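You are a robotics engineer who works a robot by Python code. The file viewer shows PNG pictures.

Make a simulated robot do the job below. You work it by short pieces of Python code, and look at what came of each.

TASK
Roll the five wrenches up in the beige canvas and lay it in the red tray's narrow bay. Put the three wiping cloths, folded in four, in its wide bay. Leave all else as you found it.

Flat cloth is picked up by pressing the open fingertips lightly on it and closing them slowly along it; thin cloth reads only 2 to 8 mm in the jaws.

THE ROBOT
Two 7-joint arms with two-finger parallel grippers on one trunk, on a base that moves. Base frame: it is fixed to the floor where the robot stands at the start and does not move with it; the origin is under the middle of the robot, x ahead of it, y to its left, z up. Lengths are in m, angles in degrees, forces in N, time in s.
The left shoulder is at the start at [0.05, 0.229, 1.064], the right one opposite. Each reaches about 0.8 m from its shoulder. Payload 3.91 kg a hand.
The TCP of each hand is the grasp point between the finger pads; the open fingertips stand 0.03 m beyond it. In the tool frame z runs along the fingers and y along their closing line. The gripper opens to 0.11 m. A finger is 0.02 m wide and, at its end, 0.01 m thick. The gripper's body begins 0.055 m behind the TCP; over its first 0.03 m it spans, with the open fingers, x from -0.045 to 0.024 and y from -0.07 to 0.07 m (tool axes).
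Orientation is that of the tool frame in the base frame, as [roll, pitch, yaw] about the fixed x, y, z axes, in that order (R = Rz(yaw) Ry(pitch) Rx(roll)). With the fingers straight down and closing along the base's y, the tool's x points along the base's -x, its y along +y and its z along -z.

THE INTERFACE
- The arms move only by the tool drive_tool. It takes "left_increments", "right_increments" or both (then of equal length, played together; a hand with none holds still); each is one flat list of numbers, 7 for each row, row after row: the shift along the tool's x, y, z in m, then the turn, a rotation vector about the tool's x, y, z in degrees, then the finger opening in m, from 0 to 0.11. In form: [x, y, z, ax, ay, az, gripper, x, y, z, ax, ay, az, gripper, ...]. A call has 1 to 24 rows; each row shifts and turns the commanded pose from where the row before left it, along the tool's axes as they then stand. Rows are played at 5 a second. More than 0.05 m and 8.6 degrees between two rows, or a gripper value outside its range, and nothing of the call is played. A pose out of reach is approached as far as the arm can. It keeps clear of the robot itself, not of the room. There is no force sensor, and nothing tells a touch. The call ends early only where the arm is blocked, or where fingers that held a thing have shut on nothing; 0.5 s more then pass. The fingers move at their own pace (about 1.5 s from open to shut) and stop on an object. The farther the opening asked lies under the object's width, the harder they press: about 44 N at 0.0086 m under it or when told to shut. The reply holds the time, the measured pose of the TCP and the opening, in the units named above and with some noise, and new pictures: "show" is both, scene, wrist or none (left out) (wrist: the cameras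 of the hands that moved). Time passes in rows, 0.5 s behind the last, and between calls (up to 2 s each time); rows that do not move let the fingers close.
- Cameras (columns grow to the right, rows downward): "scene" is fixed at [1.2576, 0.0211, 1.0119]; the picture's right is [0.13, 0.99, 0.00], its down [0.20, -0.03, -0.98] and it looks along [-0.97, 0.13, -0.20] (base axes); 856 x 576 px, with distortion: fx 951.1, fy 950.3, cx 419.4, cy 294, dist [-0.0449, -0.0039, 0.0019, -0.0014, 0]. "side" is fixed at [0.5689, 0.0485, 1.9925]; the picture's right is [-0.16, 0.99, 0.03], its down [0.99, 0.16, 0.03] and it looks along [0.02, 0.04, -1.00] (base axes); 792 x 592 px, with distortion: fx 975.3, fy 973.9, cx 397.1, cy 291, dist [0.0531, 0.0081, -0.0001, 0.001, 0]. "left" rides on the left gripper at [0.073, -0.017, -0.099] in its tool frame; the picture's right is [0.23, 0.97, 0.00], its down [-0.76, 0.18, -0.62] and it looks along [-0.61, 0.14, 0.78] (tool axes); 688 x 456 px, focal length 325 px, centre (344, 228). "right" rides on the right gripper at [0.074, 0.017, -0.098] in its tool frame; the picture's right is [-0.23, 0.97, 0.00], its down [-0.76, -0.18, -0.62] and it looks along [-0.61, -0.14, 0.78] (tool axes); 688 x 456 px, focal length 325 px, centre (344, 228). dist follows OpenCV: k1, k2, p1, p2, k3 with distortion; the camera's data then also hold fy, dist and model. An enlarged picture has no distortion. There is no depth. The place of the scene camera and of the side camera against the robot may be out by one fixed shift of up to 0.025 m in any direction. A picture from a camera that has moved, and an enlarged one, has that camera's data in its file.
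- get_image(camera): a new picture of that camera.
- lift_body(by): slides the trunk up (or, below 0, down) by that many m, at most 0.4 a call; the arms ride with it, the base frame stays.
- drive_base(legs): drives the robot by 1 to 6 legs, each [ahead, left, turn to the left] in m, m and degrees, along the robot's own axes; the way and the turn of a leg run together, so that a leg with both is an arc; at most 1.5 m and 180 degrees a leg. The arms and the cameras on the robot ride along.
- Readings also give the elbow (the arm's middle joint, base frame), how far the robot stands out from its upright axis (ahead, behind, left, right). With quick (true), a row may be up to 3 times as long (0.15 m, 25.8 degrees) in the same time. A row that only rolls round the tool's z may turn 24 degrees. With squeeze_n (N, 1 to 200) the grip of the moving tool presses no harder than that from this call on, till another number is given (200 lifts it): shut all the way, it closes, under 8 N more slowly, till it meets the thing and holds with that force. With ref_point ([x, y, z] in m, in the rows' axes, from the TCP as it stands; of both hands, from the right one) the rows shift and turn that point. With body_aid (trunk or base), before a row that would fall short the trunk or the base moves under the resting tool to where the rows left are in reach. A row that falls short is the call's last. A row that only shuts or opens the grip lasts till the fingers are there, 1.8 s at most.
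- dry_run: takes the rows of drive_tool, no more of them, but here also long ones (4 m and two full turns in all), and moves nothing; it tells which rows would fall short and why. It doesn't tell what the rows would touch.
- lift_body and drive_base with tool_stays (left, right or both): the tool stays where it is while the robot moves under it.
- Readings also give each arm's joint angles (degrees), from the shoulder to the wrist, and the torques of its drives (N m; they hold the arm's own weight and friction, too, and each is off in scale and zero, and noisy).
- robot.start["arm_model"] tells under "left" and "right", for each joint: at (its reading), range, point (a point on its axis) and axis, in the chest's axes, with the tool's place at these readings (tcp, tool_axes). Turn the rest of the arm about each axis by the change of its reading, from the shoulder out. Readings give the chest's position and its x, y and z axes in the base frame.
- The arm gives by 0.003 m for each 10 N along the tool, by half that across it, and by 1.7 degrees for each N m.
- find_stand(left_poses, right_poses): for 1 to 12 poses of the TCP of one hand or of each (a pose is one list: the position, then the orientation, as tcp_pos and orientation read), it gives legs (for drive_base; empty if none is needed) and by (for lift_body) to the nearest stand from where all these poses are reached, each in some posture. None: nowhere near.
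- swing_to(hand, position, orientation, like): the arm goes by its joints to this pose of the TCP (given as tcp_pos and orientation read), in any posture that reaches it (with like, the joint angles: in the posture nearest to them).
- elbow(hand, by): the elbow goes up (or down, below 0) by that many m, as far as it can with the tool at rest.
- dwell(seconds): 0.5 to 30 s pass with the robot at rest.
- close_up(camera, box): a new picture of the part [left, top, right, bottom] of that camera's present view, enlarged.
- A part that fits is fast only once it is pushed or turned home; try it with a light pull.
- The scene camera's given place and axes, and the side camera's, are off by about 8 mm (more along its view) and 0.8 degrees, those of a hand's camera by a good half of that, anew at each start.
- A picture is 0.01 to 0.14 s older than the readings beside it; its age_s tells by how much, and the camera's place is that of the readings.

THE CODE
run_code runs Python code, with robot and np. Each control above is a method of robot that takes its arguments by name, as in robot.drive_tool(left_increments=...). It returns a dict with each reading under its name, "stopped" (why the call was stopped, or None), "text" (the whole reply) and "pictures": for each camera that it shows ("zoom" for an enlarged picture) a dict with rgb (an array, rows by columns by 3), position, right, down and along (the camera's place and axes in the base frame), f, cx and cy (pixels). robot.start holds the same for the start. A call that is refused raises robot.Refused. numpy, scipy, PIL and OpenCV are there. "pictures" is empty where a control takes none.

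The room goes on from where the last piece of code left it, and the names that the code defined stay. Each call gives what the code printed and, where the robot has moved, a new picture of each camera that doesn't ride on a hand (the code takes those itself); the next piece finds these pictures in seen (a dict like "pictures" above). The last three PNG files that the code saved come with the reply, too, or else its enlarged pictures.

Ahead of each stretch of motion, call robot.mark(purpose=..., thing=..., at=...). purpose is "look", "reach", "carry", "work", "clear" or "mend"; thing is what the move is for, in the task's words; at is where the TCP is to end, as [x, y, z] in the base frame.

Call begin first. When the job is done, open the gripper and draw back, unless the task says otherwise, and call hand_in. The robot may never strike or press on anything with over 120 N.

Request:
begin()

```text
The code runs in /workdir/runs/start0.
time_s: 0.0
left_tcp_pos: [0.3721, 0.2369, 0.9858]
left_orientation: [180.0, 0.4, 179.9]
left_gripper_width: 0.1099
left_joint angles: [112.0, 59.8, -93.2, 120.0, 107.2, -97.9, 60.9]
left_joint torques: [8.25, -2.85, 7.27, -3.03, 0.01, 0.11, -0.07]
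left_elbow: [0.211, 0.487, 1.1281]
right_tcp_pos: [0.4059, -0.101, 1.0195]
right_orientation: [179.9, -0.4, 179.7]
right_gripper_width: 0.1099
right_joint angles: [112.7, 32.7, -90.7, 104.2, -68.1, 96.4, -107.0]
right_joint torques: [11.5, 0.2, 5.69, -1.17, 0.02, -0.05, -0.07]
right_elbow: [0.301, -0.3801, 1.169]
trunk travel left (down, up): [-0.284, 0.219]
robot x, y, heading: [0.0028, -0.0031, -0.1]
stands out: [0.45, 0.3, 0.55, 0.44]
chest position: [0.0001, 0.0002, 1.0641]
chest axes: [[1.0, 0.0, 0.0], [0.0, 1.0, 0.0], [0.0, 0.0, 1.0]]
at 0 s; pictures: scene, side
```

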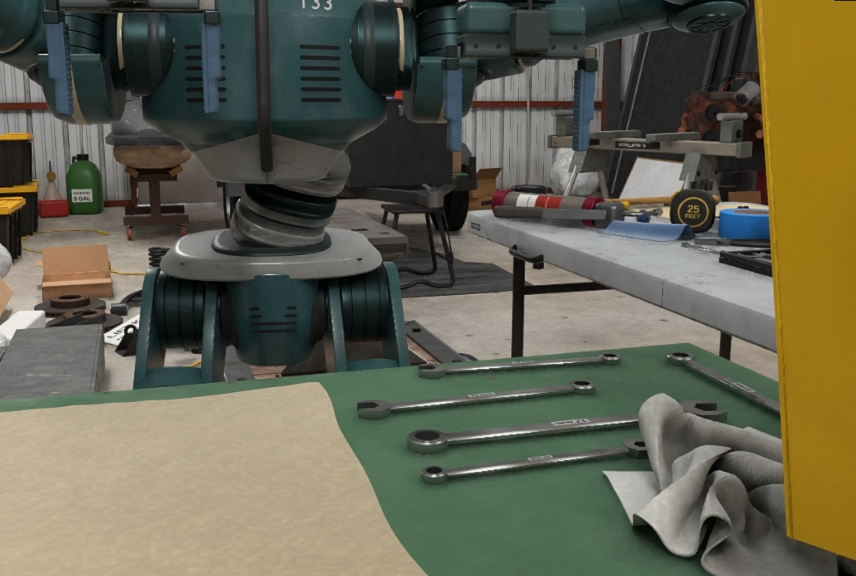

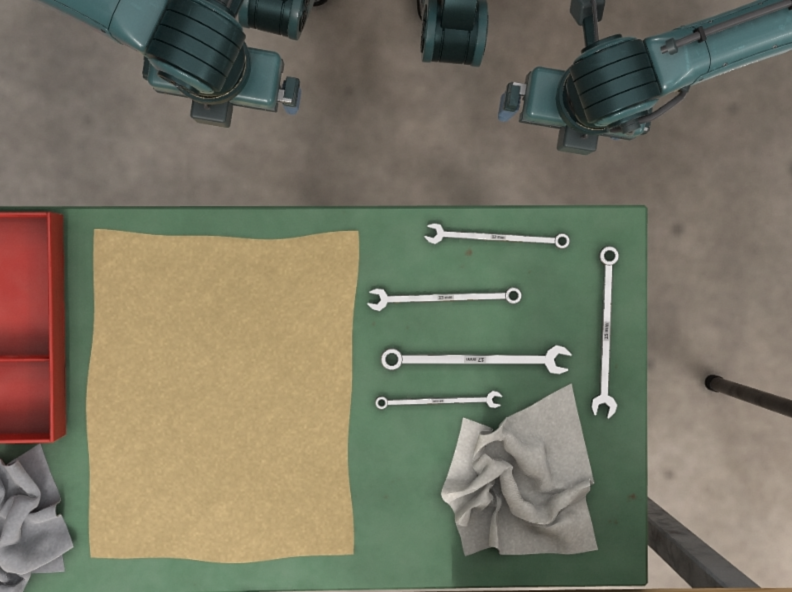

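```python
import json
from PIL import Image
print(robot.start.keys())
for k,v in robot.start.items():
    if k not in('pictures',): print(k, v)
for c in ['left','right']:
    r=robot.get_image(camera=c)
    p=r['pictures'][c]
    Image.fromarray(p['rgb']).save(f'{c}.png')
    print({k:v for k,v in p.items() if k!='rgb'})
for c,p in robot.start['pictures'].items():
    print(c,{k:v for k,v in p.items() if k!='rgb'})
```

```text
dict_keys(['stopped', 'text', 'time_s', 'left_tcp_pos', 'left_orientation', 'left_gripper_width', 'left_joint angles', 'left_joint torques', 'left_elbow', 'right_tcp_pos', 'right_orientation', 'right_gripper_width', 'right_joint angles', 'right_joint torques', 'right_elbow', 'trunk travel left (down, up)', 'robot x, y, heading', 'stands out', 'chest position', 'chest axes', 'pictures', 'arm_model'])
stopped None
text time_s: 0.0
left_tcp_pos: [0.3721, 0.2369, 0.9858]
left_orientation: [180.0, 0.4, 179.9]
left_gripper_width: 0.1099
left_joint angles: [112.0, 59.8, -93.2, 120.0, 107.2, -97.9, 60.9]
left_joint torques: [8.25, -2.85, 7.27, -3.03, 0.01, 0.11, -0.07]
left_elbow: [0.211, 0.487, 1.1281]
right_tcp_pos: [0.4059, -0.101, 1.0195]
right_orientation: [179.9, -0.4, 179.7]
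right_gripper_width: 0.1099
right_joint angles: [112.7, 32.7, -90.7, 104.2, -68.1, 96.4, -107.0]
right_joint torques: [11.5, 0.2, 5.69, -1.17, 0.02, -0.05, -0.07]
right_elbow: [0.301, -0.3801, 1.169]
trunk travel left (down, up): [-0.284, 0.219]
robot x, y, heading: [0.0028, -0.0031, -0.1]
stands out: [0.45, 0.3, 0.55, 0.44]
chest position: [0.0001, 0.0002, 1.0641]
chest axes: [[1.0, 0.0, 0.0], [0.0, 1.0, 0.0], [0.0, 0.0, 1.0]]
time_s 0.0
left_tcp_pos [0.3721, 0.2369, 0.9858]
left_orientation [180.0, 0.4, 179.9]
left_gripper_width 0.1099
left_joint angles [112.0, 59.8, -93.2, 120.0, 107.2, -97.9, 60.9]
left_joint torques [8.25, -2.85, 7.27, -3.03, 0.01, 0.11, -0.07]
left_elbow [0.211, 0.487, 1.1281]
right_tcp_pos [0.4059, -0.101, 1.0195]
right_orientation [179.9, -0.4, 179.7]
right_gripper_width 0.1099
right_joint angles [112.7, 32.7, -90.7, 104.2, -68.1, 96.4, -107.0]
right_joint torques [11.5, 0.2, 5.69, -1.17, 0.02, -0.05, -0.07]
right_elbow [0.301, -0.3801, 1.169]
trunk travel left (down, up) [-0.284, 0.219]
robot x, y, heading [0.0028, -0.0031, -0.1]
stands out [0.45, 0.3, 0.55, 0.44]
chest position [0.0001, 0.0002, 1.0641]
chest axes [[1.0, 0.0, 0.0], [0.0, 1.0, 0.0], [0.0, 0.0, 1.0]]
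arm_model {'left': {'at': [111.98, 59.85, -93.24, 119.98, 107.2, -97.86, 60.89], 'range': [[-66.0, 170.0], [-23.0, 147.0], [-147.0, 147.0], [2.0, 144.0], [-164.0, 164.0], [-115.0, 115.0], [-172.0, 172.0]], 'point': [[0.05, 0.1646, 0.0], [0.05, 0.229, 0.0], [0.0933, 0.3094, 0.0175], [0.2108, 0.487, 0.0637], [0.2731, 0.4138, 0.0831], [0.3708, 0.237, 0.1118], [0.3712, 0.237, 0.0568]], 'axis': [[0.0, -1.0, 0.0], [-0.3742, 0.0, 0.9273], [-0.4658, -0.8647, -0.188], [0.3282, 0.0284, -0.9442], [-0.479, 0.8665, -0.1404], [-0.8748, -0.4845, -0.0055], [-0.0066, 0.0006, 1.0]], 'slides': [False, False, False, False, False, False, False], 'tcp': [0.3721, 0.2369, -0.0782], 'tool_axes': [[-1.0, 0.0023, -0.0066], [0.0023, 1.0, -0.0006], [0.0066, -0.0006, -1.0]]}, 'right': {'at': [112.7, 32.69, -90.71, 104.23, -68.1, 96.39, -107.05], 'range': [[-66.0, 170.0], [-23.0, 147.0], [-147.0, 147.0], [2.0, 144.0], [-164.0, 164.0], [-115.0, 115.0], [-172.0, 172.0]], 'point': [[0.05, -0.1646, 0.0], [0.05, -0.229, 0.0], [0.1222, -0.2792, 0.0302], [0.3007, -0.3796, 0.1046], [0.3467, -0.2949, 0.1226], [0.4073, -0.1014, 0.1452], [0.4069, -0.1013, 0.0902]], 'axis': [[0.0, -1.0, 0.0], [0.386, 0.0, -0.9225], [0.7764, -0.5401, 0.3248], [-0.3797, 0.0105, 0.925], [0.2967, 0.9485, 0.111], [-0.9546, 0.2977, 0.008], [-0.0077, 0.0022, -1.0]], 'slides': [False, False, False, False, False, False, False], 'tcp': [0.4058, -0.101, -0.0448], 'tool_axes': [[-1.0, 0.0048, 0.0077], [0.0048, 1.0, 0.0021], [-0.0077, 0.0022, -1.0]]}}
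{'position': array([0.2982, 0.2212, 1.0843]), 'right': array([-0.2233,  0.9748, -0.0022]), 'down': array([0.7579, 0.175 , 0.6284]), 'along': array([ 0.613 ,  0.1387, -0.7778]), 'f': 325.2, 'cx': 344.0, 'cy': 228.0, 'age_s': 0.02}
{'position': array([ 0.3326, -0.084 ,  1.1179]), 'right': array([2.336e-01, 9.723e-01, 5.000e-04]), 'down': array([ 0.7649, -0.1841,  0.6172]), 'along': array([ 0.6002, -0.1437, -0.7867]), 'f': 325.2, 'cx': 344.0, 'cy': 228.0, 'age_s': 0.038}
scene {'position': array([1.2576, 0.0211, 1.0119]), 'right': array([0.1298, 0.9915, 0.    ]), 'down': array([ 0.196 , -0.0257, -0.9803]), 'along': array([-0.972 ,  0.1273, -0.1977]), 'f': 951.1, 'cx': 419.4, 'cy': 294.0, 'fy': 950.3, 'dist': array([-0.0449, -0.0039,  0.0019, -0.0014,  0.    ]), 'model': 'radial', 'age_s': 0.072}
right {'position': array([ 0.3326, -0.084 ,  1.1179]), 'right': array([2.336e-01, 9.723e-01, 5.000e-04]), 'down': array([ 0.7649, -0.1841,  0.6172]), 'along': array([ 0.6002, -0.1437, -0.7867]), 'f': 325.2, 'cx': 344.0, 'cy': 228.0, 'age_s': 0.038}
left {'position': array([0.2982, 0.2212, 1.0843]), 'right': array([-0.2233,  0.9748, -0.0022]), 'down': array([0.7579, 0.175 , 0.6284]), 'along': array([ 0.613 ,  0.1387, -0.7778]), 'f': 325.2, 'cx': 344.0, 'cy': 228.0, 'age_s': 0.02}
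side {'position': array([0.5689, 0.0485, 1.9925]), 'right': array([-0.1617,  0.9863,  0.0316]), 'down': array([0.9866, 0.1609, 0.0266]), 'along': array([ 0.0211,  0.0354, -0.9991]), 'f': 975.3, 'cx': 397.1, 'cy': 291.0, 'fy': 973.9, 'dist': array([ 0.0531,  0.0081, -0.0001,  0.001 ,  0.    ]), 'model': 'radial', 'age_s': 0.102}
at 0 s; pictures: left.png, right.png
```

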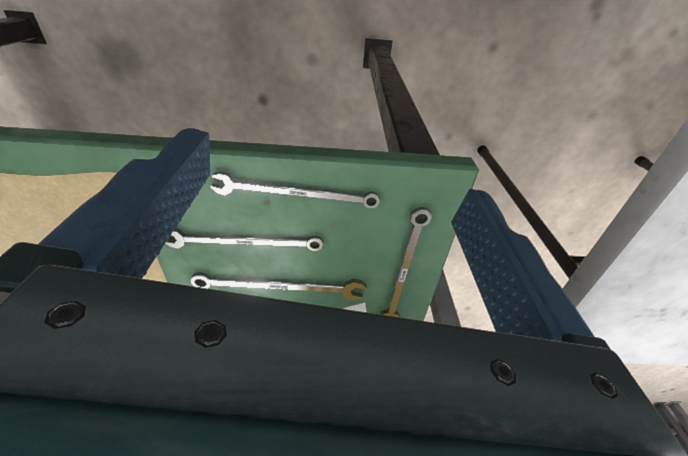

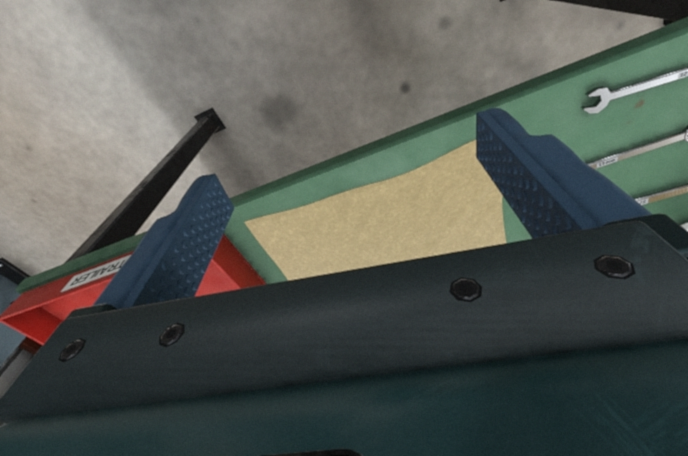

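```python
import cv2
from scipy.spatial.transform import Rotation as Rot
np.set_printoptions(precision=4, suppress=True, linewidth=150)
def ray(p,u,v):
    fy=p.get('fy',p['f'])
    if 'dist' in p and p['dist'] is not None:
        K=np.array([[p['f'],0,p['cx']],[0,fy,p['cy']],[0,0,1.]])
        x,y=cv2.undistortPoints(np.array([[[u,v]]],float),K,np.array(p['dist'],float))[0,0]
    else:
        x,y=(u-p['cx'])/p['f'],(v-p['cy'])/fy
    d=x*np.array(p['right'])+y*np.array(p['down'])+np.array(p['along'])
    return np.array(p['position'],float), d/np.linalg.norm(d)
def onz(p,u,v,z):
    o,d=ray(p,u,v); return o+d*(z-o[2])/d[2]
def proj(p,X):
    X=np.array(X,float)-p['position']
    x=X@p['right']/(X@p['along']); y=X@p['down']/(X@p['along'])
    if 'dist' in p and p['dist'] is not None:
        k1,k2,p1,p2,k3=p['dist']; r2=x*x+y*y
        s=1+k1*r2+k2*r2*r2+k3*r2**3
        x,y=x*s+2*p1*x*y+p2*(r2+2*x*x), y*s+p1*(r2+2*y*y)+2*p2*x*y
    return np.array([p['cx']+p['f']*x,p['cy']+p.get('fy',p['f'])*y])
def tri(*obs):
    A=np.zeros((3,3));b=np.zeros(3);rs=[]
    for p,u,v in obs:
        o,d=ray(p,u,v);M=np.eye(3)-np.outer(d,d);A+=M;b+=M@o;rs.append((o,M))
    X=np.linalg.solve(A,b)
    return X,[round(float(np.linalg.norm(M@(X-o))),4) for o,M in rs]
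def save(p,name,scale=1):
    im=Image.fromarray(p['rgb'])
    if scale!=1: im=im.resize((int(im.width*scale),int(im.height*scale)),Image.LANCZOS)
    im.save(name)
S0=robot.start['pictures']
sc,sd,L0,R0=S0['scene'],S0['side'],S0['left'],S0['right']
for n,a,b,c in [('ring1',(610,358),(562,241),(372,201)),('ring2',(582,385),(513,296),(316,244)),('ring3',(427,436),(392,359),(201,283)),('ring5',(680,356),(609,256),(421,216))]:
    print(n,tri((sc,*a),(sd,*b)),tri((L0,*c),(sd,*b)),tri((L0,*c),(sc,*a)))
print(tri((sc,433,471),(sd,381,403)))
print('corner',tri((sc,690,344),(sd,647,206)), tri((L0,477,168),(sd,647,206)))
print('canvas', tri((sc,320,382),(sd,359,231)), tri((R0,244,221),(sd,94,229)))
z=robot.close_up(camera='side',box=[340,200,660,440]); Z1=z['pictures']['zoom']; save(Z1,'z1.png')
z=robot.close_up(camera='side',box=[0,190,400,592]); Z2=z['pictures']['zoom']; save(Z2,'z2.png')
z=robot.close_up(camera='side',box=[400,360,660,592]); Z3=z['pictures']['zoom']; save(Z3,'z3.png')
print({k:v for k,v in Z1.items() if k!='rgb'},Z1['rgb'].shape)
```

```text
ring1 (array([0.5013, 0.2826, 0.7978]), [0.0018, 0.0018]) (array([0.4986, 0.293 , 0.7704]), [0.0067, 0.0067]) (array([0.4834, 0.2924, 0.7935]), [0.0017, 0.0017])
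ring2 (array([0.5778, 0.2343, 0.7988]), [0.002, 0.002]) (array([0.5779, 0.2422, 0.7711]), [0.0055, 0.0055]) (array([0.5584, 0.2442, 0.7932]), [0.0018, 0.0018])
ring3 (array([0.6777, 0.1   , 0.7999]), [0.002, 0.002]) (array([0.6801, 0.1008, 0.7785]), [0.0019, 0.0019]) (array([0.6619, 0.1063, 0.7937]), [0.002, 0.002])
ring5 (array([0.5102, 0.342 , 0.7999]), [0.0015, 0.0015]) (array([0.5062, 0.3548, 0.7722]), [0.0075, 0.0075]) (array([0.4905, 0.3523, 0.7945]), [0.0002, 0.0002])
(array([0.7335, 0.0957, 0.7984]), [0.0021, 0.0021])
corner (array([0.4416, 0.3804, 0.7916]), [0.0019, 0.0019]) (array([0.435 , 0.3913, 0.7698]), [0.0074, 0.0074])
canvas (array([0.5291, 0.035 , 0.7947]), [0.0021, 0.0021]) (array([ 0.5805, -0.2992,  0.7296]), [0.0022, 0.0022])
{'position': array([0.5689, 0.0485, 1.9925]), 'right': array([-0.1617,  0.9863,  0.0316]), 'down': array([0.9866, 0.1609, 0.0266]), 'along': array([ 0.0211,  0.0354, -0.9991]), 'f': 2386.5, 'cx': 145.6, 'cy': 222.9, 'age_s': 0.102} (588, 792, 3)
at 0 s; pictures: z1.png, z2.png, z3.png
```

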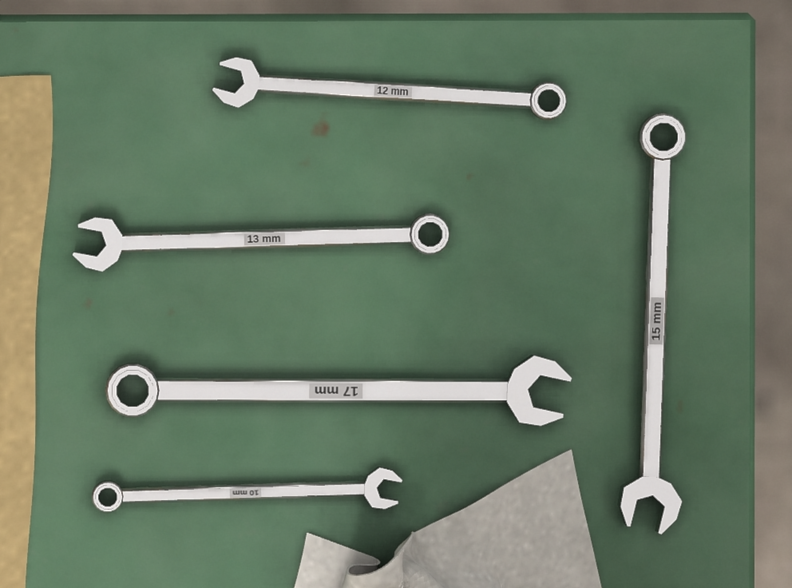

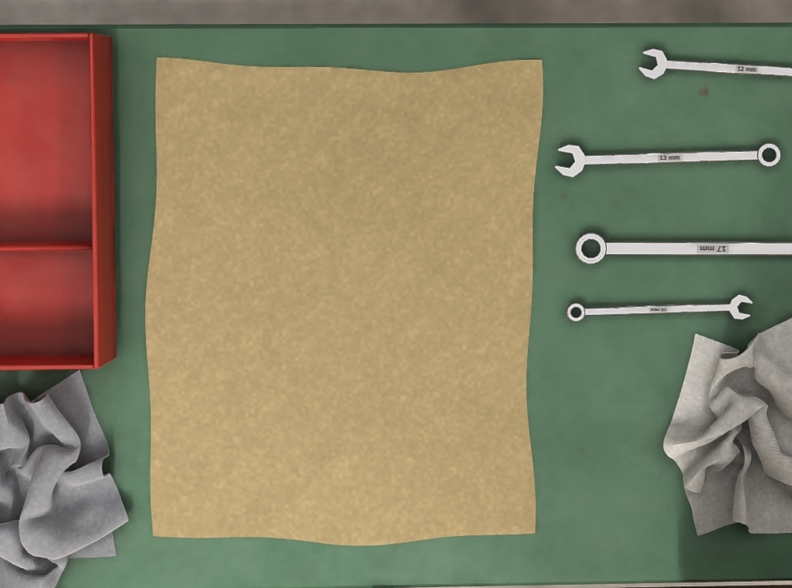

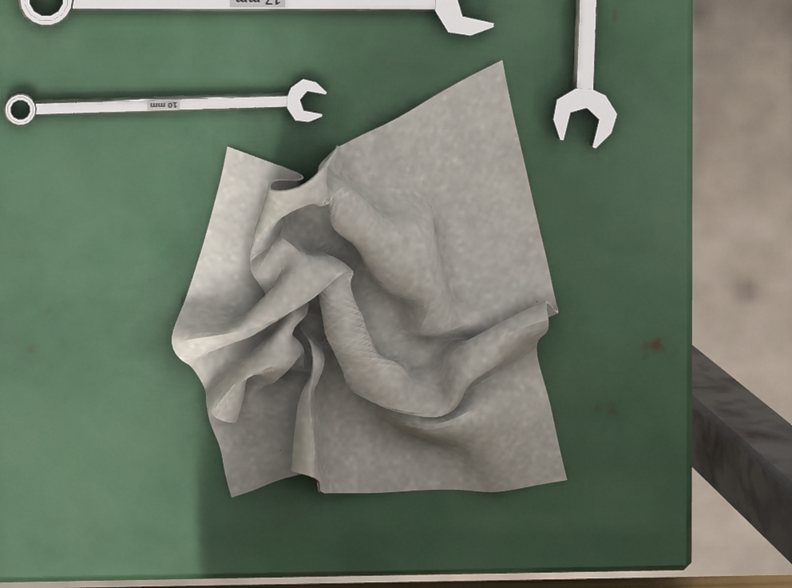

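```python
import time,datetime
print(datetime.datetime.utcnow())
ZT=0.792
a=onz(sd,10,209,ZT); b=onz(sd,640,208,ZT); print(a,b)
ev=(b-a)/np.linalg.norm(b-a); eu=np.array([ev[1],-ev[0],0]); print(eu,ev,np.degrees(np.arctan2(eu[1],eu[0])))
def uv(X): return np.array([X@eu,X@ev,X[2]])
for n,px in dict(edge=(10,209),corner=(645,208),far=(645,584),far2=(100,588),c1=(94,229),c2=(359,231),c3=(354,554),c4=(90,557)).items():
    X=onz(sd,*px,ZT); print(n,X,uv(X))
for n,px in dict(t_base1=(64,212),t_base2=(66,436)).items():
    X=onz(sd,*px,ZT); print(n,X,uv(X))
for h in (0.04,0.05,0.06):
  for n,px in dict(t1=(48,212),t2=(50,357),t3=(51,441)).items():
    X=onz(sd,*px,ZT+h); print(h,n,X,uv(X))
z=robot.close_up(camera='right',box=[0,200,280,380]); Z4=z['pictures']['zoom']; save(Z4,'z1.png')
z=robot.close_up(camera='side',box=[0,190,200,460]); Z5=z['pictures']['zoom']; save(Z5,'z2.png')
z=robot.close_up(camera='scene',box=[560,330,856,576]); Z6=z['pictures']['zoom']; save(Z6,'z3.png')
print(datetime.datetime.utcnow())
```

```text
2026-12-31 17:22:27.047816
[ 0.5717 -0.3855  0.792 ] [0.4448 0.3703 0.792 ]
[0.9862 0.1657 0.    ] [-0.1657  0.9862  0.    ] 9.535400087647803
edge [ 0.5717 -0.3855  0.792 ] [ 0.5    -0.4749  0.792 ]
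corner [0.4438 0.3764 0.792 ] [0.5    0.2976 0.792 ]
far [0.9042 0.4536 0.792 ] [0.9669 0.2975 0.792 ]
far2 [ 1.0105 -0.2081  0.792 ] [ 0.9621 -0.3726  0.792 ]
c1 [ 0.5792 -0.2841  0.792 ] [ 0.5241 -0.3761  0.792 ]
c2 [0.5289 0.0329 0.792 ] [ 0.5271 -0.0552  0.792 ]
c3 [0.9238 0.091  0.792 ] [ 0.9261 -0.0633  0.792 ]
c4 [ 0.9749 -0.226   0.792 ] [ 0.924  -0.3844  0.792 ]
t_base1 [ 0.5647 -0.3223  0.792 ] [ 0.5035 -0.4114  0.792 ]
t_base2 [ 0.8334 -0.278   0.792 ] [ 0.7758 -0.4122  0.792 ]
0.04 t1 [ 0.5679 -0.328   0.832 ] [ 0.5057 -0.4175  0.832 ]
0.04 t2 [ 0.7355 -0.2998  0.832 ] [ 0.6757 -0.4175  0.832 ]
0.04 t3 [ 0.833  -0.2832  0.832 ] [ 0.7746 -0.4173  0.832 ]
0.05 t1 [ 0.5679 -0.3247  0.842 ] [ 0.5063 -0.4143  0.842 ]
0.05 t2 [ 0.734  -0.2968  0.842 ] [ 0.6747 -0.4143  0.842 ]
0.05 t3 [ 0.8307 -0.2804  0.842 ] [ 0.7728 -0.4141  0.842 ]
0.06 t1 [ 0.5679 -0.3215  0.852 ] [ 0.5068 -0.4111  0.852 ]
0.06 t2 [ 0.7326 -0.2938  0.852 ] [ 0.6738 -0.4111  0.852 ]
0.06 t3 [ 0.8284 -0.2775  0.852 ] [ 0.771  -0.4109  0.852 ]
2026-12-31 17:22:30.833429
at 0 s; pictures: z1.png, z2.png, z3.png
```

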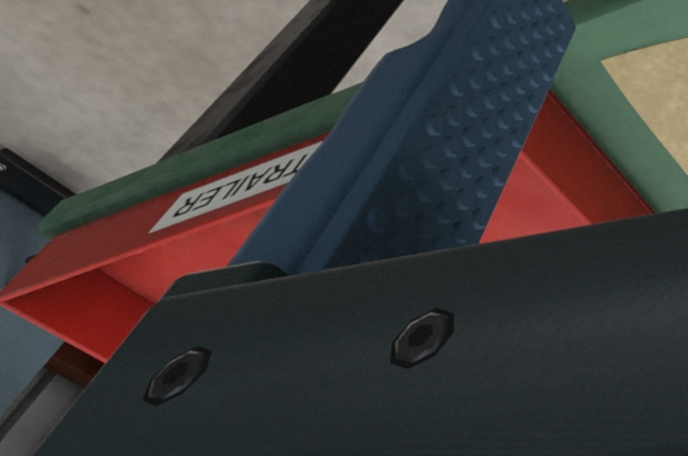

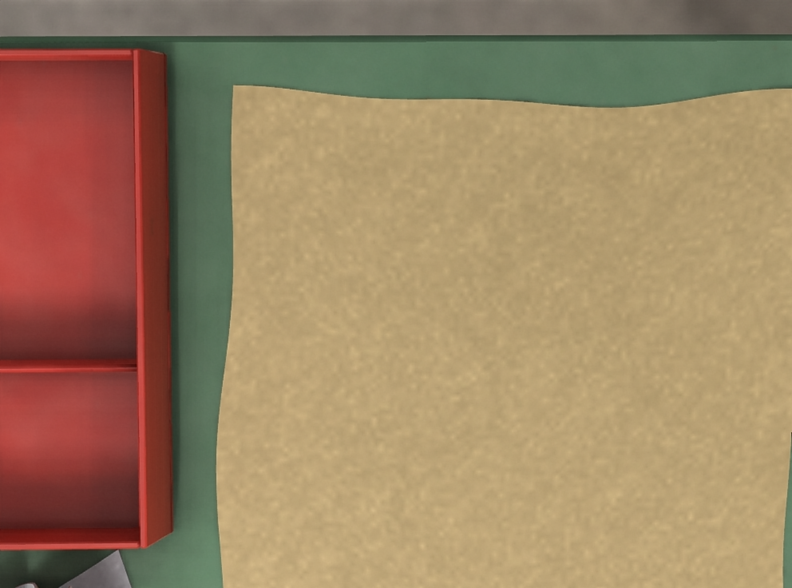

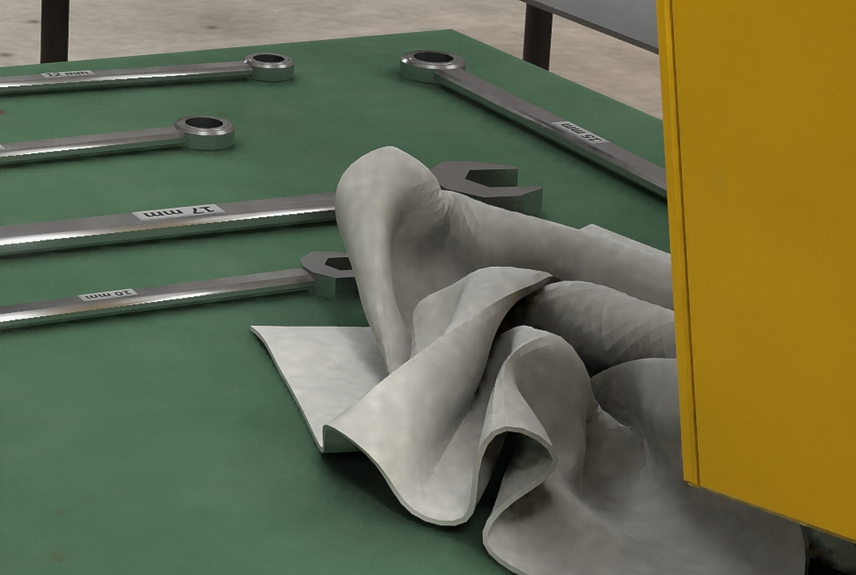

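```python
z=robot.close_up(camera='scene',box=[410,0,650,162]); Za=z['pictures']['zoom']; save(Za,'z1.png')
z=robot.close_up(camera='scene',box=[10,0,250,162]); Zb=z['pictures']['zoom']; save(Zb,'z2.png')
z=robot.close_up(camera='side',box=[230,0,560,200]); Zc=z['pictures']['zoom']; save(Zc,'z3.png')
def RM(o): return Rot.from_euler('xyz',o,degrees=True).as_matrix()
st=robot.start
for h,Z in (('left',Za),('right',Zb)):
    P=np.array(st[h+'_tcp_pos']);R=RM(st[h+'_orientation'])
    for s in(-1,1):
        X=P+R@np.array([-0.01,s*0.055,0.03]); print(h,s,X,proj(Z,X),proj(Zc,X),proj(S0[h],P+R@np.array([0.01,s*0.055,0.03])),proj(S0[h],X))
print(uv(onz(sc,788,540,0.79)),uv(onz(sc,856,560,0.79)))
```

```text
left -1 [0.3822 0.1819 0.9559] [210.3421 582.2011] [693.1107 298.4277] [216.868  132.8379] [217.421  174.7161]
left 1 [0.3824 0.2919 0.9559] [611.2396 578.8784] [936.5618 340.3736] [463.6452 184.9303] [445.5643 218.8948]
right -1 [ 0.4154 -0.156   0.9893] [267.5148 464.3209] [-92.1092 229.9881] [223.3614 188.7491] [241.659  222.4308]
right 1 [ 0.416  -0.046   0.9895] [727.7751 461.9583] [165.1646 274.908 ] [470.2112 136.1724] [469.9048 177.8465]
[0.8653 0.1286 0.79  ] [0.8947 0.1466 0.79  ]
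at 0 s; pictures: z1.png, z2.png, z3.png
```

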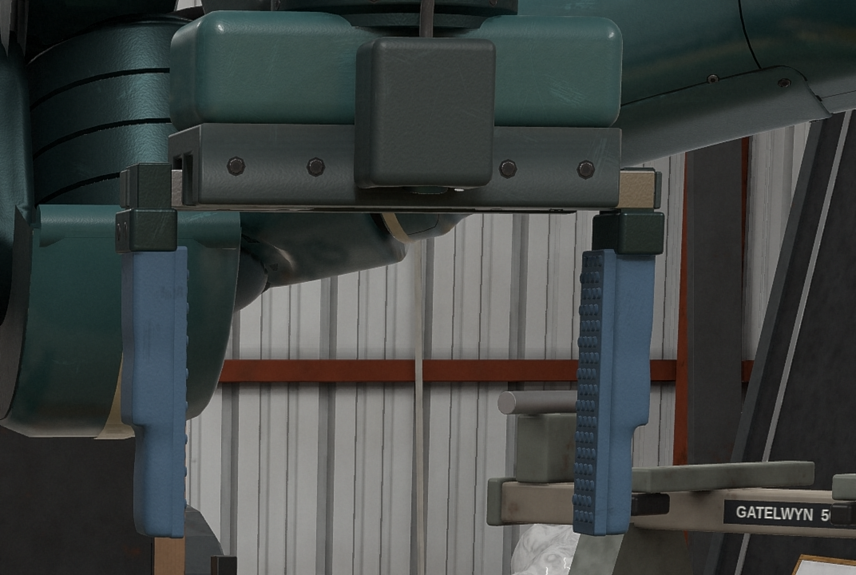

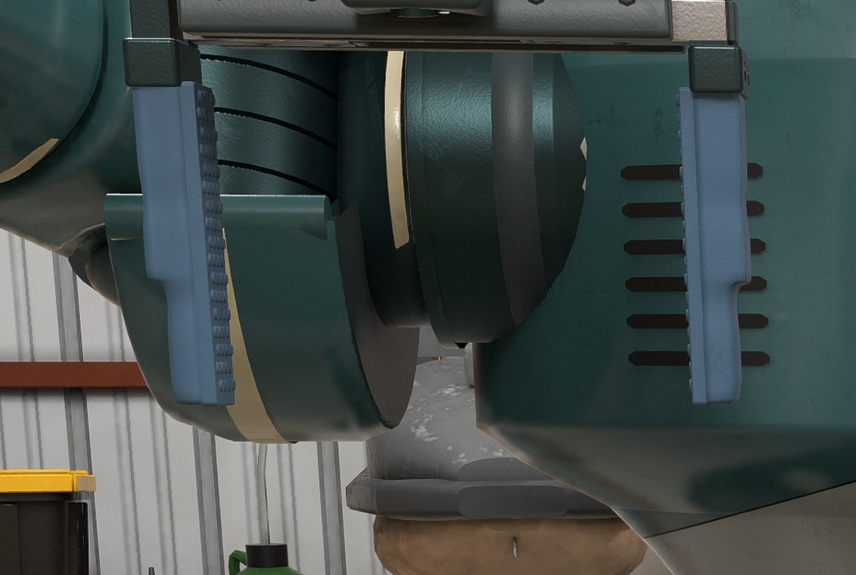

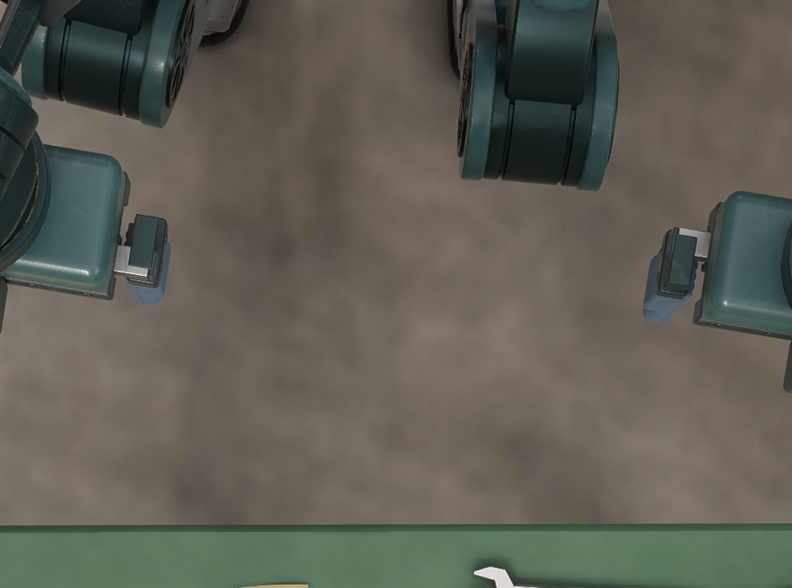

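```python
from scipy.optimize import least_squares
AM=robot.start['arm_model']
def fk(h,q,full=False):
    m=AM[h]; R=np.eye(3); t=np.zeros(3); pts=[]
    for i in range(7):
        p=np.array(m['point'][i]); a=np.array(m['axis'][i]); a=a/np.linalg.norm(a)
        pts.append(R@p+t)
        Ri=Rot.from_rotvec(a*np.radians(q[i]-m['at'][i])).as_matrix()
        t=R@(p-Ri@p)+t; R=R@Ri
    P=R@np.array(m['tcp'])+t; Rt=R@np.array(m['tool_axes']).T
    return (P,Rt,pts) if full else (P,Rt)
def ik(h,P,R,q0=None):
    m=AM[h]; rg=np.array(m['range']); q0=np.array(m['at'] if q0 is None else q0,float)
    def f(q):
        p,r=fk(h,q); return np.r_[(p-P)*1000,np.degrees(Rot.from_matrix(R.T@r).as_rotvec())*3,(q-q0)*0.005]
    s=least_squares(f,np.clip(q0,rg[:,0]+3.1,rg[:,1]-3.1),bounds=(rg[:,0]+3,rg[:,1]-3))
    return s.x,np.linalg.norm(s.fun[:6])
def down(yaw=0,pitch=0,roll=0):
    # hand down, closing along v; yaw about z; pitch>0: fingers lean forward(+u); roll>0: fingers lean to +v ; in table axes
    return Rot.from_euler('y',-pitch,degrees=True).as_matrix()@Rot.from_euler('x',roll,degrees=True).as_matrix()@Rot.from_euler('z',yaw,degrees=True).as_matrix()@np.diag([-1.,1,-1])
for ahead in (0.25,0.35,0.5,0.6,0.65,0.7,0.75):
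    out=[]
    for pit in (0,20,35,50):
        q,e=ik('left',np.array([ahead,0.11,0.81-1.064]),down(0,pit)); out.append((pit,round(e,1),round(q[3]),round(q[5])))
    print(ahead,out)
z=robot.close_up(camera='left',box=[150,110,490,335]); Zl=z['pictures']['zoom']; save(Zl,'z1.png')
z=robot.close_up(camera='right',box=[440,30,688,194]); Zr=z['pictures']['zoom']; save(Zr,'z2.png')
z=robot.close_up(camera='scene',box=[300,320,720,500]); Zs=z['pictures']['zoom']; save(Zs,'z3.png')
```

```text
0.25 [(0, np.float64(0.1), 141, -83), (20, np.float64(33.7), 141, -112), (35, np.float64(47.3), 141, -112), (50, np.float64(41.8), 141, -112)]
0.35 [(0, np.float64(0.0), 122, -79), (20, np.float64(0.0), 134, -84), (35, np.float64(0.0), 140, -92), (50, np.float64(5.3), 141, -102)]
0.5 [(0, np.float64(0.0), 87, -78), (20, np.float64(0.0), 103, -71), (35, np.float64(0.0), 112, -73), (50, np.float64(0.0), 117, -76)]
0.6 [(0, np.float64(0.0), 52, -80), (20, np.float64(0.0), 76, -65), (35, np.float64(0.0), 88, -61), (50, np.float64(0.0), 95, -62)]
0.65 [(0, np.float64(2.5), 8, -83), (20, np.float64(0.0), 58, -63), (35, np.float64(0.0), 73, -55), (50, np.float64(0.0), 82, -55)]
0.7 [(0, np.float64(35.6), 8, -76), (20, np.float64(0.0), 28, -62), (35, np.float64(0.0), 54, -50), (50, np.float64(0.0), 65, -46)]
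0.75 [(0, np.float64(69.4), 8, -68), (20, np.float64(28.3), 8, -57), (35, np.float64(0.0), 12, -46), (50, np.float64(0.0), 43, -36)]
at 0 s; pictures: z1.png, z2.png, z3.png
```

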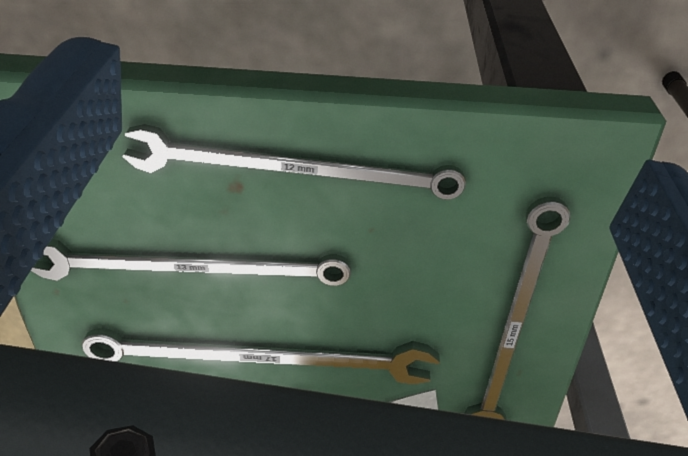

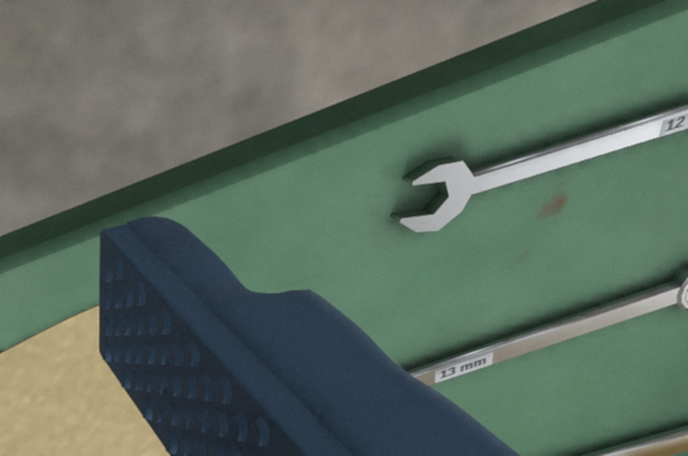

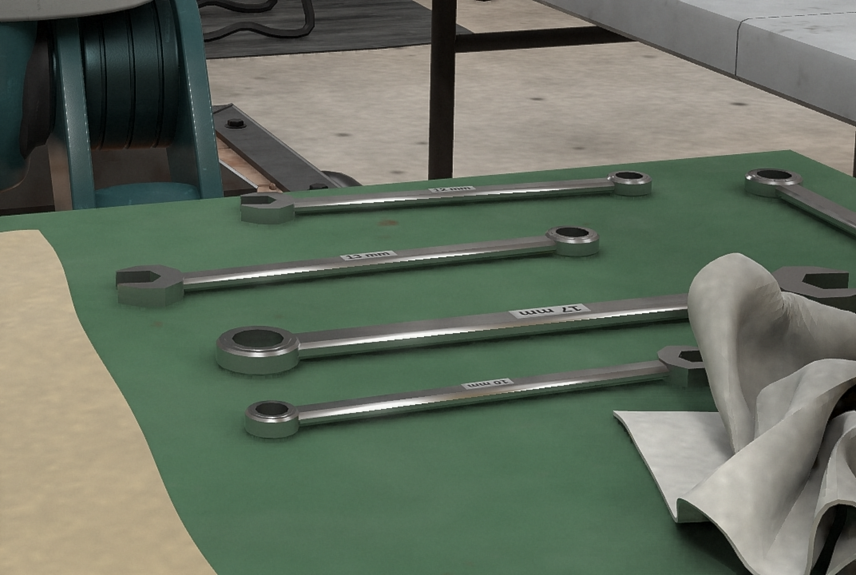

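```python
CAL={k:np.zeros(6) for k in('side','scene','left','right')}   # shift (camera axes), turn (camera axes)
def corr(p,name,c=None):
    c=CAL[name] if c is None else c
    M=np.array([p['right'],p['down'],p['along']],float).T
    U,_,Vt=np.linalg.svd(M); M=U@Vt
    q=dict(p); q['position']=np.array(p['position'])+M@c[:3]
    M=M@Rot.from_rotvec(c[3:]).as_matrix(); q['right'],q['down'],q['along']=M.T
    return q
OBS={ # point: [(cam,picture,u,v)]
'r12':[('side',Z1,548,101),('left',Zl,448,183),('scene',Zs,630,175)],
'r13':[('side',Z1,430,234),('left',Zl,333,271),('scene',Zs,572,232)],
'r17':[('side',Z1,132.5,391),('left',Zl,102,348),('scene',Zs,257,337)],
'r10':[('side',Z1,107.5,497),('scene',Zs,271,407)],
'r15':[('side',Z1,663,136),('left',Zl,548,217),('scene',Zs,773,174)],
'stain':[('side',Z1,321,128),('left',Zl,236,188),('scene',Zs,389,223),('right',Zr,553,205)],
'c2':[('side',Z1,51,75),('scene',Zs,38,230)],
'c1':[('side',Z5,233,85),('right',Z4,601,61)],
'k1':[('side',Z1,307,532),('scene',Zs,613,411)],
'k2':[('side',Z1,571,450),('left',Zl,437,390)],
'l12':[('side',Z1,392,91),('left',Zl,298,168),('scene',Zs,449,188)],
'l13':[('side',Z1,264,239),('left',Zl,191,268),('right',Zr,463,367),('scene',Zs,367,256)],
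'j1':[('side',Z1,221,66),('right',Zr,404,179)],
}
HZ={'r12':.008,'r13':.0085,'r17':.0095,'r10':.0075,'r15':.009,'stain':0,'c2':.002,'c1':.002,'k1':.002,'k2':.002,'l12':.007,'l13':.007,'j1':.008}
def tip(st,h,x,s,w=None):
    w=st[h+'_gripper_width'] if w is None else w
    return np.array(st[h+'_tcp_pos'])+RM(st[h+'_orientation'])@np.array([x,s*w/2,0.03])
KN=[('scene',Za,184,537,tip(st,'left',-.01,-1),.003),('scene',Za,594,535,tip(st,'left',-.01,1),.003),
('scene',Zb,218,404,tip(st,'right',-.01,-1),.003),('scene',Zb,694,403,tip(st,'right',-.01,1),.003),
('side',Zc,667,321,tip(st,'left',-.01,-1),.003),('side',Zc,131,302,tip(st,'right',-.01,1),.003),
('left',Zl,121,47,tip(st,'left',.01,-1),.001),('left',Zl,122,128,tip(st,'left',-.01,-1),.001),('left',Zl,647,161,tip(st,'left',.01,1),.001),('left',Zl,611,228,tip(st,'left',-.01,1),.001),
('right',Zr,101,231,tip(st,'right',.01,1),.001),('right',Zr,100,355,tip(st,'right',-.01,1),.001),('right',Z4,576,22,tip(st,'right',-.01,-1),.001),('right',R0,216,175,tip(st,'right',.01,-1),.001)]
def BA(zprior=None):
    names=list(OBS); cams=list(CAL)
    X0=[tri(*[(corr(p,c),u,v) for c,p,u,v in OBS[n]])[0] for n in names]
    x0=np.r_[np.concatenate([CAL[c] for c in cams]),np.ravel(X0),0.78]
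    def f(x):
        C={c:x[6*i:6*i+6] for i,c in enumerate(cams)}; X=x[24:-1].reshape(-1,3); zt=x[-1]; r=[]
        def rr(c,p,u,v,Xw,s):
            q=corr(p,c,C[c]); return (proj(q,Xw)-[u,v])*((Xw-q['position'])@q['along'])/q['f']/s
        for n,Xw in zip(names,X):
            for c,p,u,v in OBS[n]: r+=list(rr(c,p,u,v,Xw,0.0008 if c in('side','scene') else 0.002))
            if n in HZ: r.append((Xw[2]-zt-HZ[n])/0.0015)
        for c,p,u,v,Xw,s in KN: r+=list(rr(c,p,u,v,Xw,s))
        for c in cams:
            r+=list(C[c][:3]/(0.016 if c in('side','scene') else 0.004))+list(C[c][3:]/np.radians(0.6 if c in('side','scene') else 0.35))
        if zprior: r.append((zt-zprior)/0.001)
        return np.array(r)
    s=least_squares(f,x0,loss='soft_l1')
    for i,c in enumerate(cams): CAL[c]=s.x[6*i:6*i+6]; print(c,CAL[c][:3],np.degrees(CAL[c][3:]))
    print('table z',s.x[-1],'rms',np.sqrt(np.mean(s.fun**2)))
    return dict(zip(names,s.x[24:-1].reshape(-1,3))),s.x[-1]
PT,ZT=BA()
SD=corr(sd,'side')
a=onz(SD,10,209,ZT); b=onz(SD,640,208,ZT)
ev=(b-a)/np.linalg.norm(b-a); eu=np.array([ev[1],-ev[0],0]); TH=np.degrees(np.arctan2(eu[1],eu[0])); print(TH)
for n,px in dict(edge=(10,209),corner=(645,208),far=(645,584),far2=(100,588),c1=(94,229),c2=(359,231),c3=(354,554),c4=(90,557)).items():
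    X=onz(SD,*px,ZT); print(n,X,uv(X))
for n in PT: print(n,uv(PT[n]))
Rc=corr(Z4,'right')
print('tray right corner',uv(onz(Rc,2,295,ZT+0.06)),uv(onz(Rc,45,235,ZT)))
```

```text
side [ 0.0056 -0.0095  0.0081] [0.1551 0.368  0.2006]
scene [0.0027 0.0087 0.0128] [-0.1839  0.2578 -0.0287]
left [-0.0002 -0.0016  0.0076] [ 0.1991  0.0487 -0.0992]
right [0.0004 0.0056 0.0069] [-0.5755  0.017   0.2925]
table z 0.7771577155626062 rms 0.48796063785418153
9.37155738123463
edge [ 0.5556 -0.3755  0.7772] [ 0.4871 -0.4609  0.7772]
corner [0.4292 0.3908 0.7772] [0.4871 0.3157 0.7772]
far [0.893  0.4667 0.7772] [0.9571 0.315  0.7772]
far2 [ 0.9962 -0.1987  0.7772] [ 0.9505 -0.3582  0.7772]
c1 [ 0.5634 -0.2738  0.7772] [ 0.5113 -0.3619  0.7772]
c2 [0.5139 0.0445 0.7772] [ 0.5143 -0.0398  0.7772]
c3 [0.9108 0.1016 0.7772] [ 0.9152 -0.048   0.7772]
c4 [ 0.9605 -0.2166  0.7772] [ 0.9124 -0.3701  0.7772]
r12 [0.5281 0.2108 0.7854]
r13 [0.595  0.1504 0.7853]
r17 [ 0.673  -0.0004  0.7862]
r10 [ 0.7268 -0.0131  0.7846]
r15 [0.546  0.2689 0.7861]
stain [0.5414 0.0964 0.778 ]
c2 [ 0.5139 -0.0405  0.7792]
c1 [ 0.5112 -0.3613  0.779 ]
k1 [0.7464 0.0884 0.779 ]
k2 [0.7058 0.2236 0.7795]
l12 [0.5227 0.131  0.7848]
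l13 [0.5971 0.0663 0.7842]
j1 [0.5097 0.0448 0.7843]
tray right corner [ 0.4858 -0.73    0.8372] [ 0.4901 -0.7689  0.7772]
at 0 s; pictures: none, as the robot has not moved
```

```python
W0=0.1124
KN=[('scene',Za,184,537,tip(st,'left',-.01,-1,W0),.003),('scene',Za,594,535,tip(st,'left',-.01,1,W0),.003),
('scene',Zb,218,404,tip(st,'right',-.01,-1,W0),.003),('scene',Zb,694,403,tip(st,'right',-.01,1,W0),.003),
('side',Zc,667,321,tip(st,'left',-.01,-1,W0),.003),('side',Zc,131,302,tip(st,'right',-.01,1,W0),.003),
('left',Zl,121,47,tip(st,'left',.01,-1,W0),.001),('left',Zl,122,128,tip(st,'left',-.01,-1,W0),.001),('left',Zl,647,161,tip(st,'left',.01,1,W0),.001),('left',Zl,611,228,tip(st,'left',-.01,1,W0),.001),
('right',Zr,101,231,tip(st,'right',.01,1,W0),.001),('right',Zr,100,355,tip(st,'right',-.01,1,W0),.001),('right',Z4,576,22,tip(st,'right',-.01,-1,W0),.001),('right',R0,216,175,tip(st,'right',.01,-1,W0),.001)]
PT,ZT=BA()
TH=9.37
RT=Rot.from_euler('z',TH,degrees=True).as_matrix()   # table axes -> base
eu,ev=RT[:,0],RT[:,1]
def B(p): return RT@np.array(p,float)
def T(p): return RT.T@np.array(p,float)
LAST=dict(robot.start)
def upd(r):
    global LAST
    for k,v in r.items():
        if k not in('pictures','text'): LAST[k]=v
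    return r
def pose(h): return T(LAST[h+'_tcp_pos']), RT.T@RM(LAST[h+'_orientation'])
def leg_to(u,v,head=None):
    head=TH if head is None else head
    x,y,hd=LAST['robot x, y, heading']
    d=(B([u,v,0])-[x,y,0]); d=Rot.from_euler('z',-hd,degrees=True).apply(d)[:2]
    th=np.radians(head-hd)
    V=np.eye(2) if abs(th)<1e-6 else np.array([[np.sin(th)/th,-(1-np.cos(th))/th],[(1-np.cos(th))/th,np.sin(th)/th]])
    a,l=np.linalg.solve(V,d); return [float(a),float(l),float(np.degrees(th))]
leg=leg_to(0.22,-0.205); print(leg)
robot.mark(purpose='reach',thing='the wrenches and the beige canvas on the table',at=[float(x) for x in B([0.592,0.032,0.986])])
r=upd(robot.drive_base(legs=[leg])); print(r['text'])
print(T(np.r_[LAST['robot x, y, heading'][:2],0]),pose('left'),pose('right'))
```

```text
side [ 0.0062 -0.0082  0.0056] [0.2289 0.3444 0.1826]
scene [0.0024 0.0072 0.0125] [-0.2394  0.2766 -0.0801]
left [-0.0004 -0.0011  0.0048] [ 0.2414  0.132  -0.1147]
right [0.0008 0.0059 0.0044] [-0.6284 -0.1101  0.2725]
table z 0.7779352191781959 rms 0.4447023279541446
[0.23389717700587837, -0.18303210226006994, 9.469999999999999]
time_s: 2.5
left_tcp_pos: [0.5752, 0.1327, 0.9858]
left_orientation: [-180.0, 0.4, -170.6]
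left_gripper_width: 0.1099
left_joint angles: [112.0, 59.8, -93.2, 120.0, 107.2, -97.9, 60.9]
left_joint torques: [8.32, -2.49, 7.26, -2.88, 0.05, 0.12, -0.09]
left_elbow: [0.3751, 0.3532, 1.128]
right_tcp_pos: [0.6644, -0.195, 1.019]
right_orientation: [179.9, -0.5, -170.7]
right_gripper_width: 0.1099
right_joint angles: [112.7, 32.7, -90.7, 104.2, -68.1, 96.4, -107.0]
right_joint torques: [12.1, 0.3, 5.8, -1.4, -0.01, -0.03, 0.04]
right_elbow: [0.6069, -0.4871, 1.1691]
trunk travel left (down, up): [-0.284, 0.219]
robot x, y, heading: [0.2488, -0.1599, 9.6]
stands out: [0.45, 0.3, 0.55, 0.44]
chest position: [0.2475, -0.1626, 1.064]
chest axes: [[0.9862, 0.1656, -0.0001], [-0.1656, 0.9862, 0.0002], [0.0002, -0.0001, 1.0]]
[ 0.2194 -0.1983  0.    ] (array([0.5891, 0.0373, 0.9858]), array([[-1.    , -0.0005,  0.007 ],
       [-0.0005,  1.    ,  0.    ],
       [-0.007 , -0.    , -1.    ]])) (array([ 0.6238, -0.3006,  1.019 ]), array([[-1.    ,  0.0012, -0.0087],
       [ 0.0012,  1.    ,  0.0018],
       [ 0.0087,  0.0017, -1.    ]]))
at 2 s; pictures: scene, side
```

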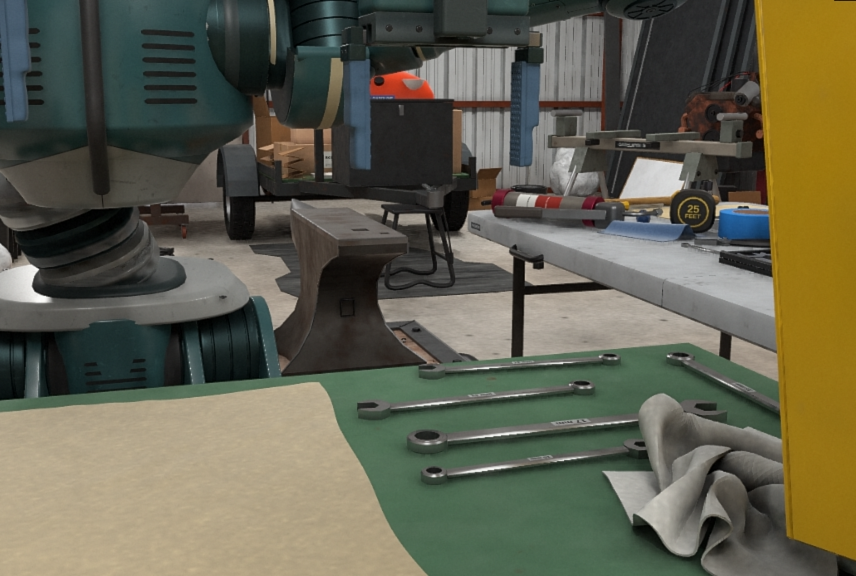

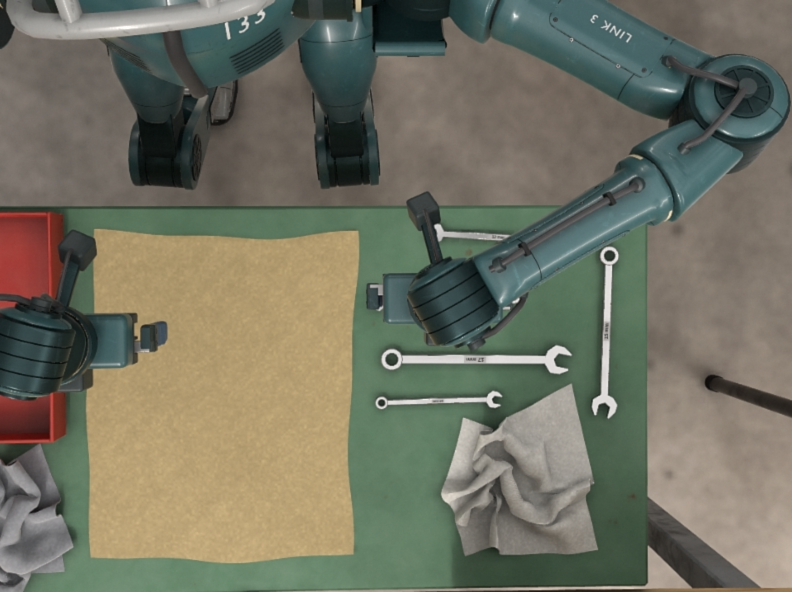

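```python
def pic(c,name=None,scale=1):
    p=robot.get_image(camera=c)['pictures'][c]
    if name: save(p,name,scale)
    return p
def zoom(c,box,name=None):
    p=robot.close_up(camera=c,box=[int(b) for b in box])['pictures']['zoom']
    if name: save(p,name)
    return p
L1=pic('left','z1.png',1.5); R1=pic('right','z2.png',1.5)
st1=dict(LAST)
Zd=zoom('scene',[320,20,580,195],'z3.png')
for n in PT: print(n,proj(corr(L1,'left'),PT[n])*1.5)
for s in(-1,1): print(proj(corr(Zd,'scene'),tip(st1,'left',-.01,s,W0)))
```

```text
r12 [855.6263  78.1476]
r13 [695.7121 173.3061]
r17 [430.1073 236.9257]
r10 [403.8406 298.6366]
r15 [924.4617 138.1003]
stain [643.8489  47.6773]
c2 [386.9574 -98.9984]
c1 [-513.68   -382.8105]
k1 [533.112  339.8511]
k2 [715.8635 331.579 ]
l12 [724.5717  26.1735]
l13 [560.6649 143.3626]
j1 [569.6902 -55.8979]
[164.808  485.8642]
[658.5798 476.3122]
at 2 s; pictures: z1.png, z2.png, z3.png
```

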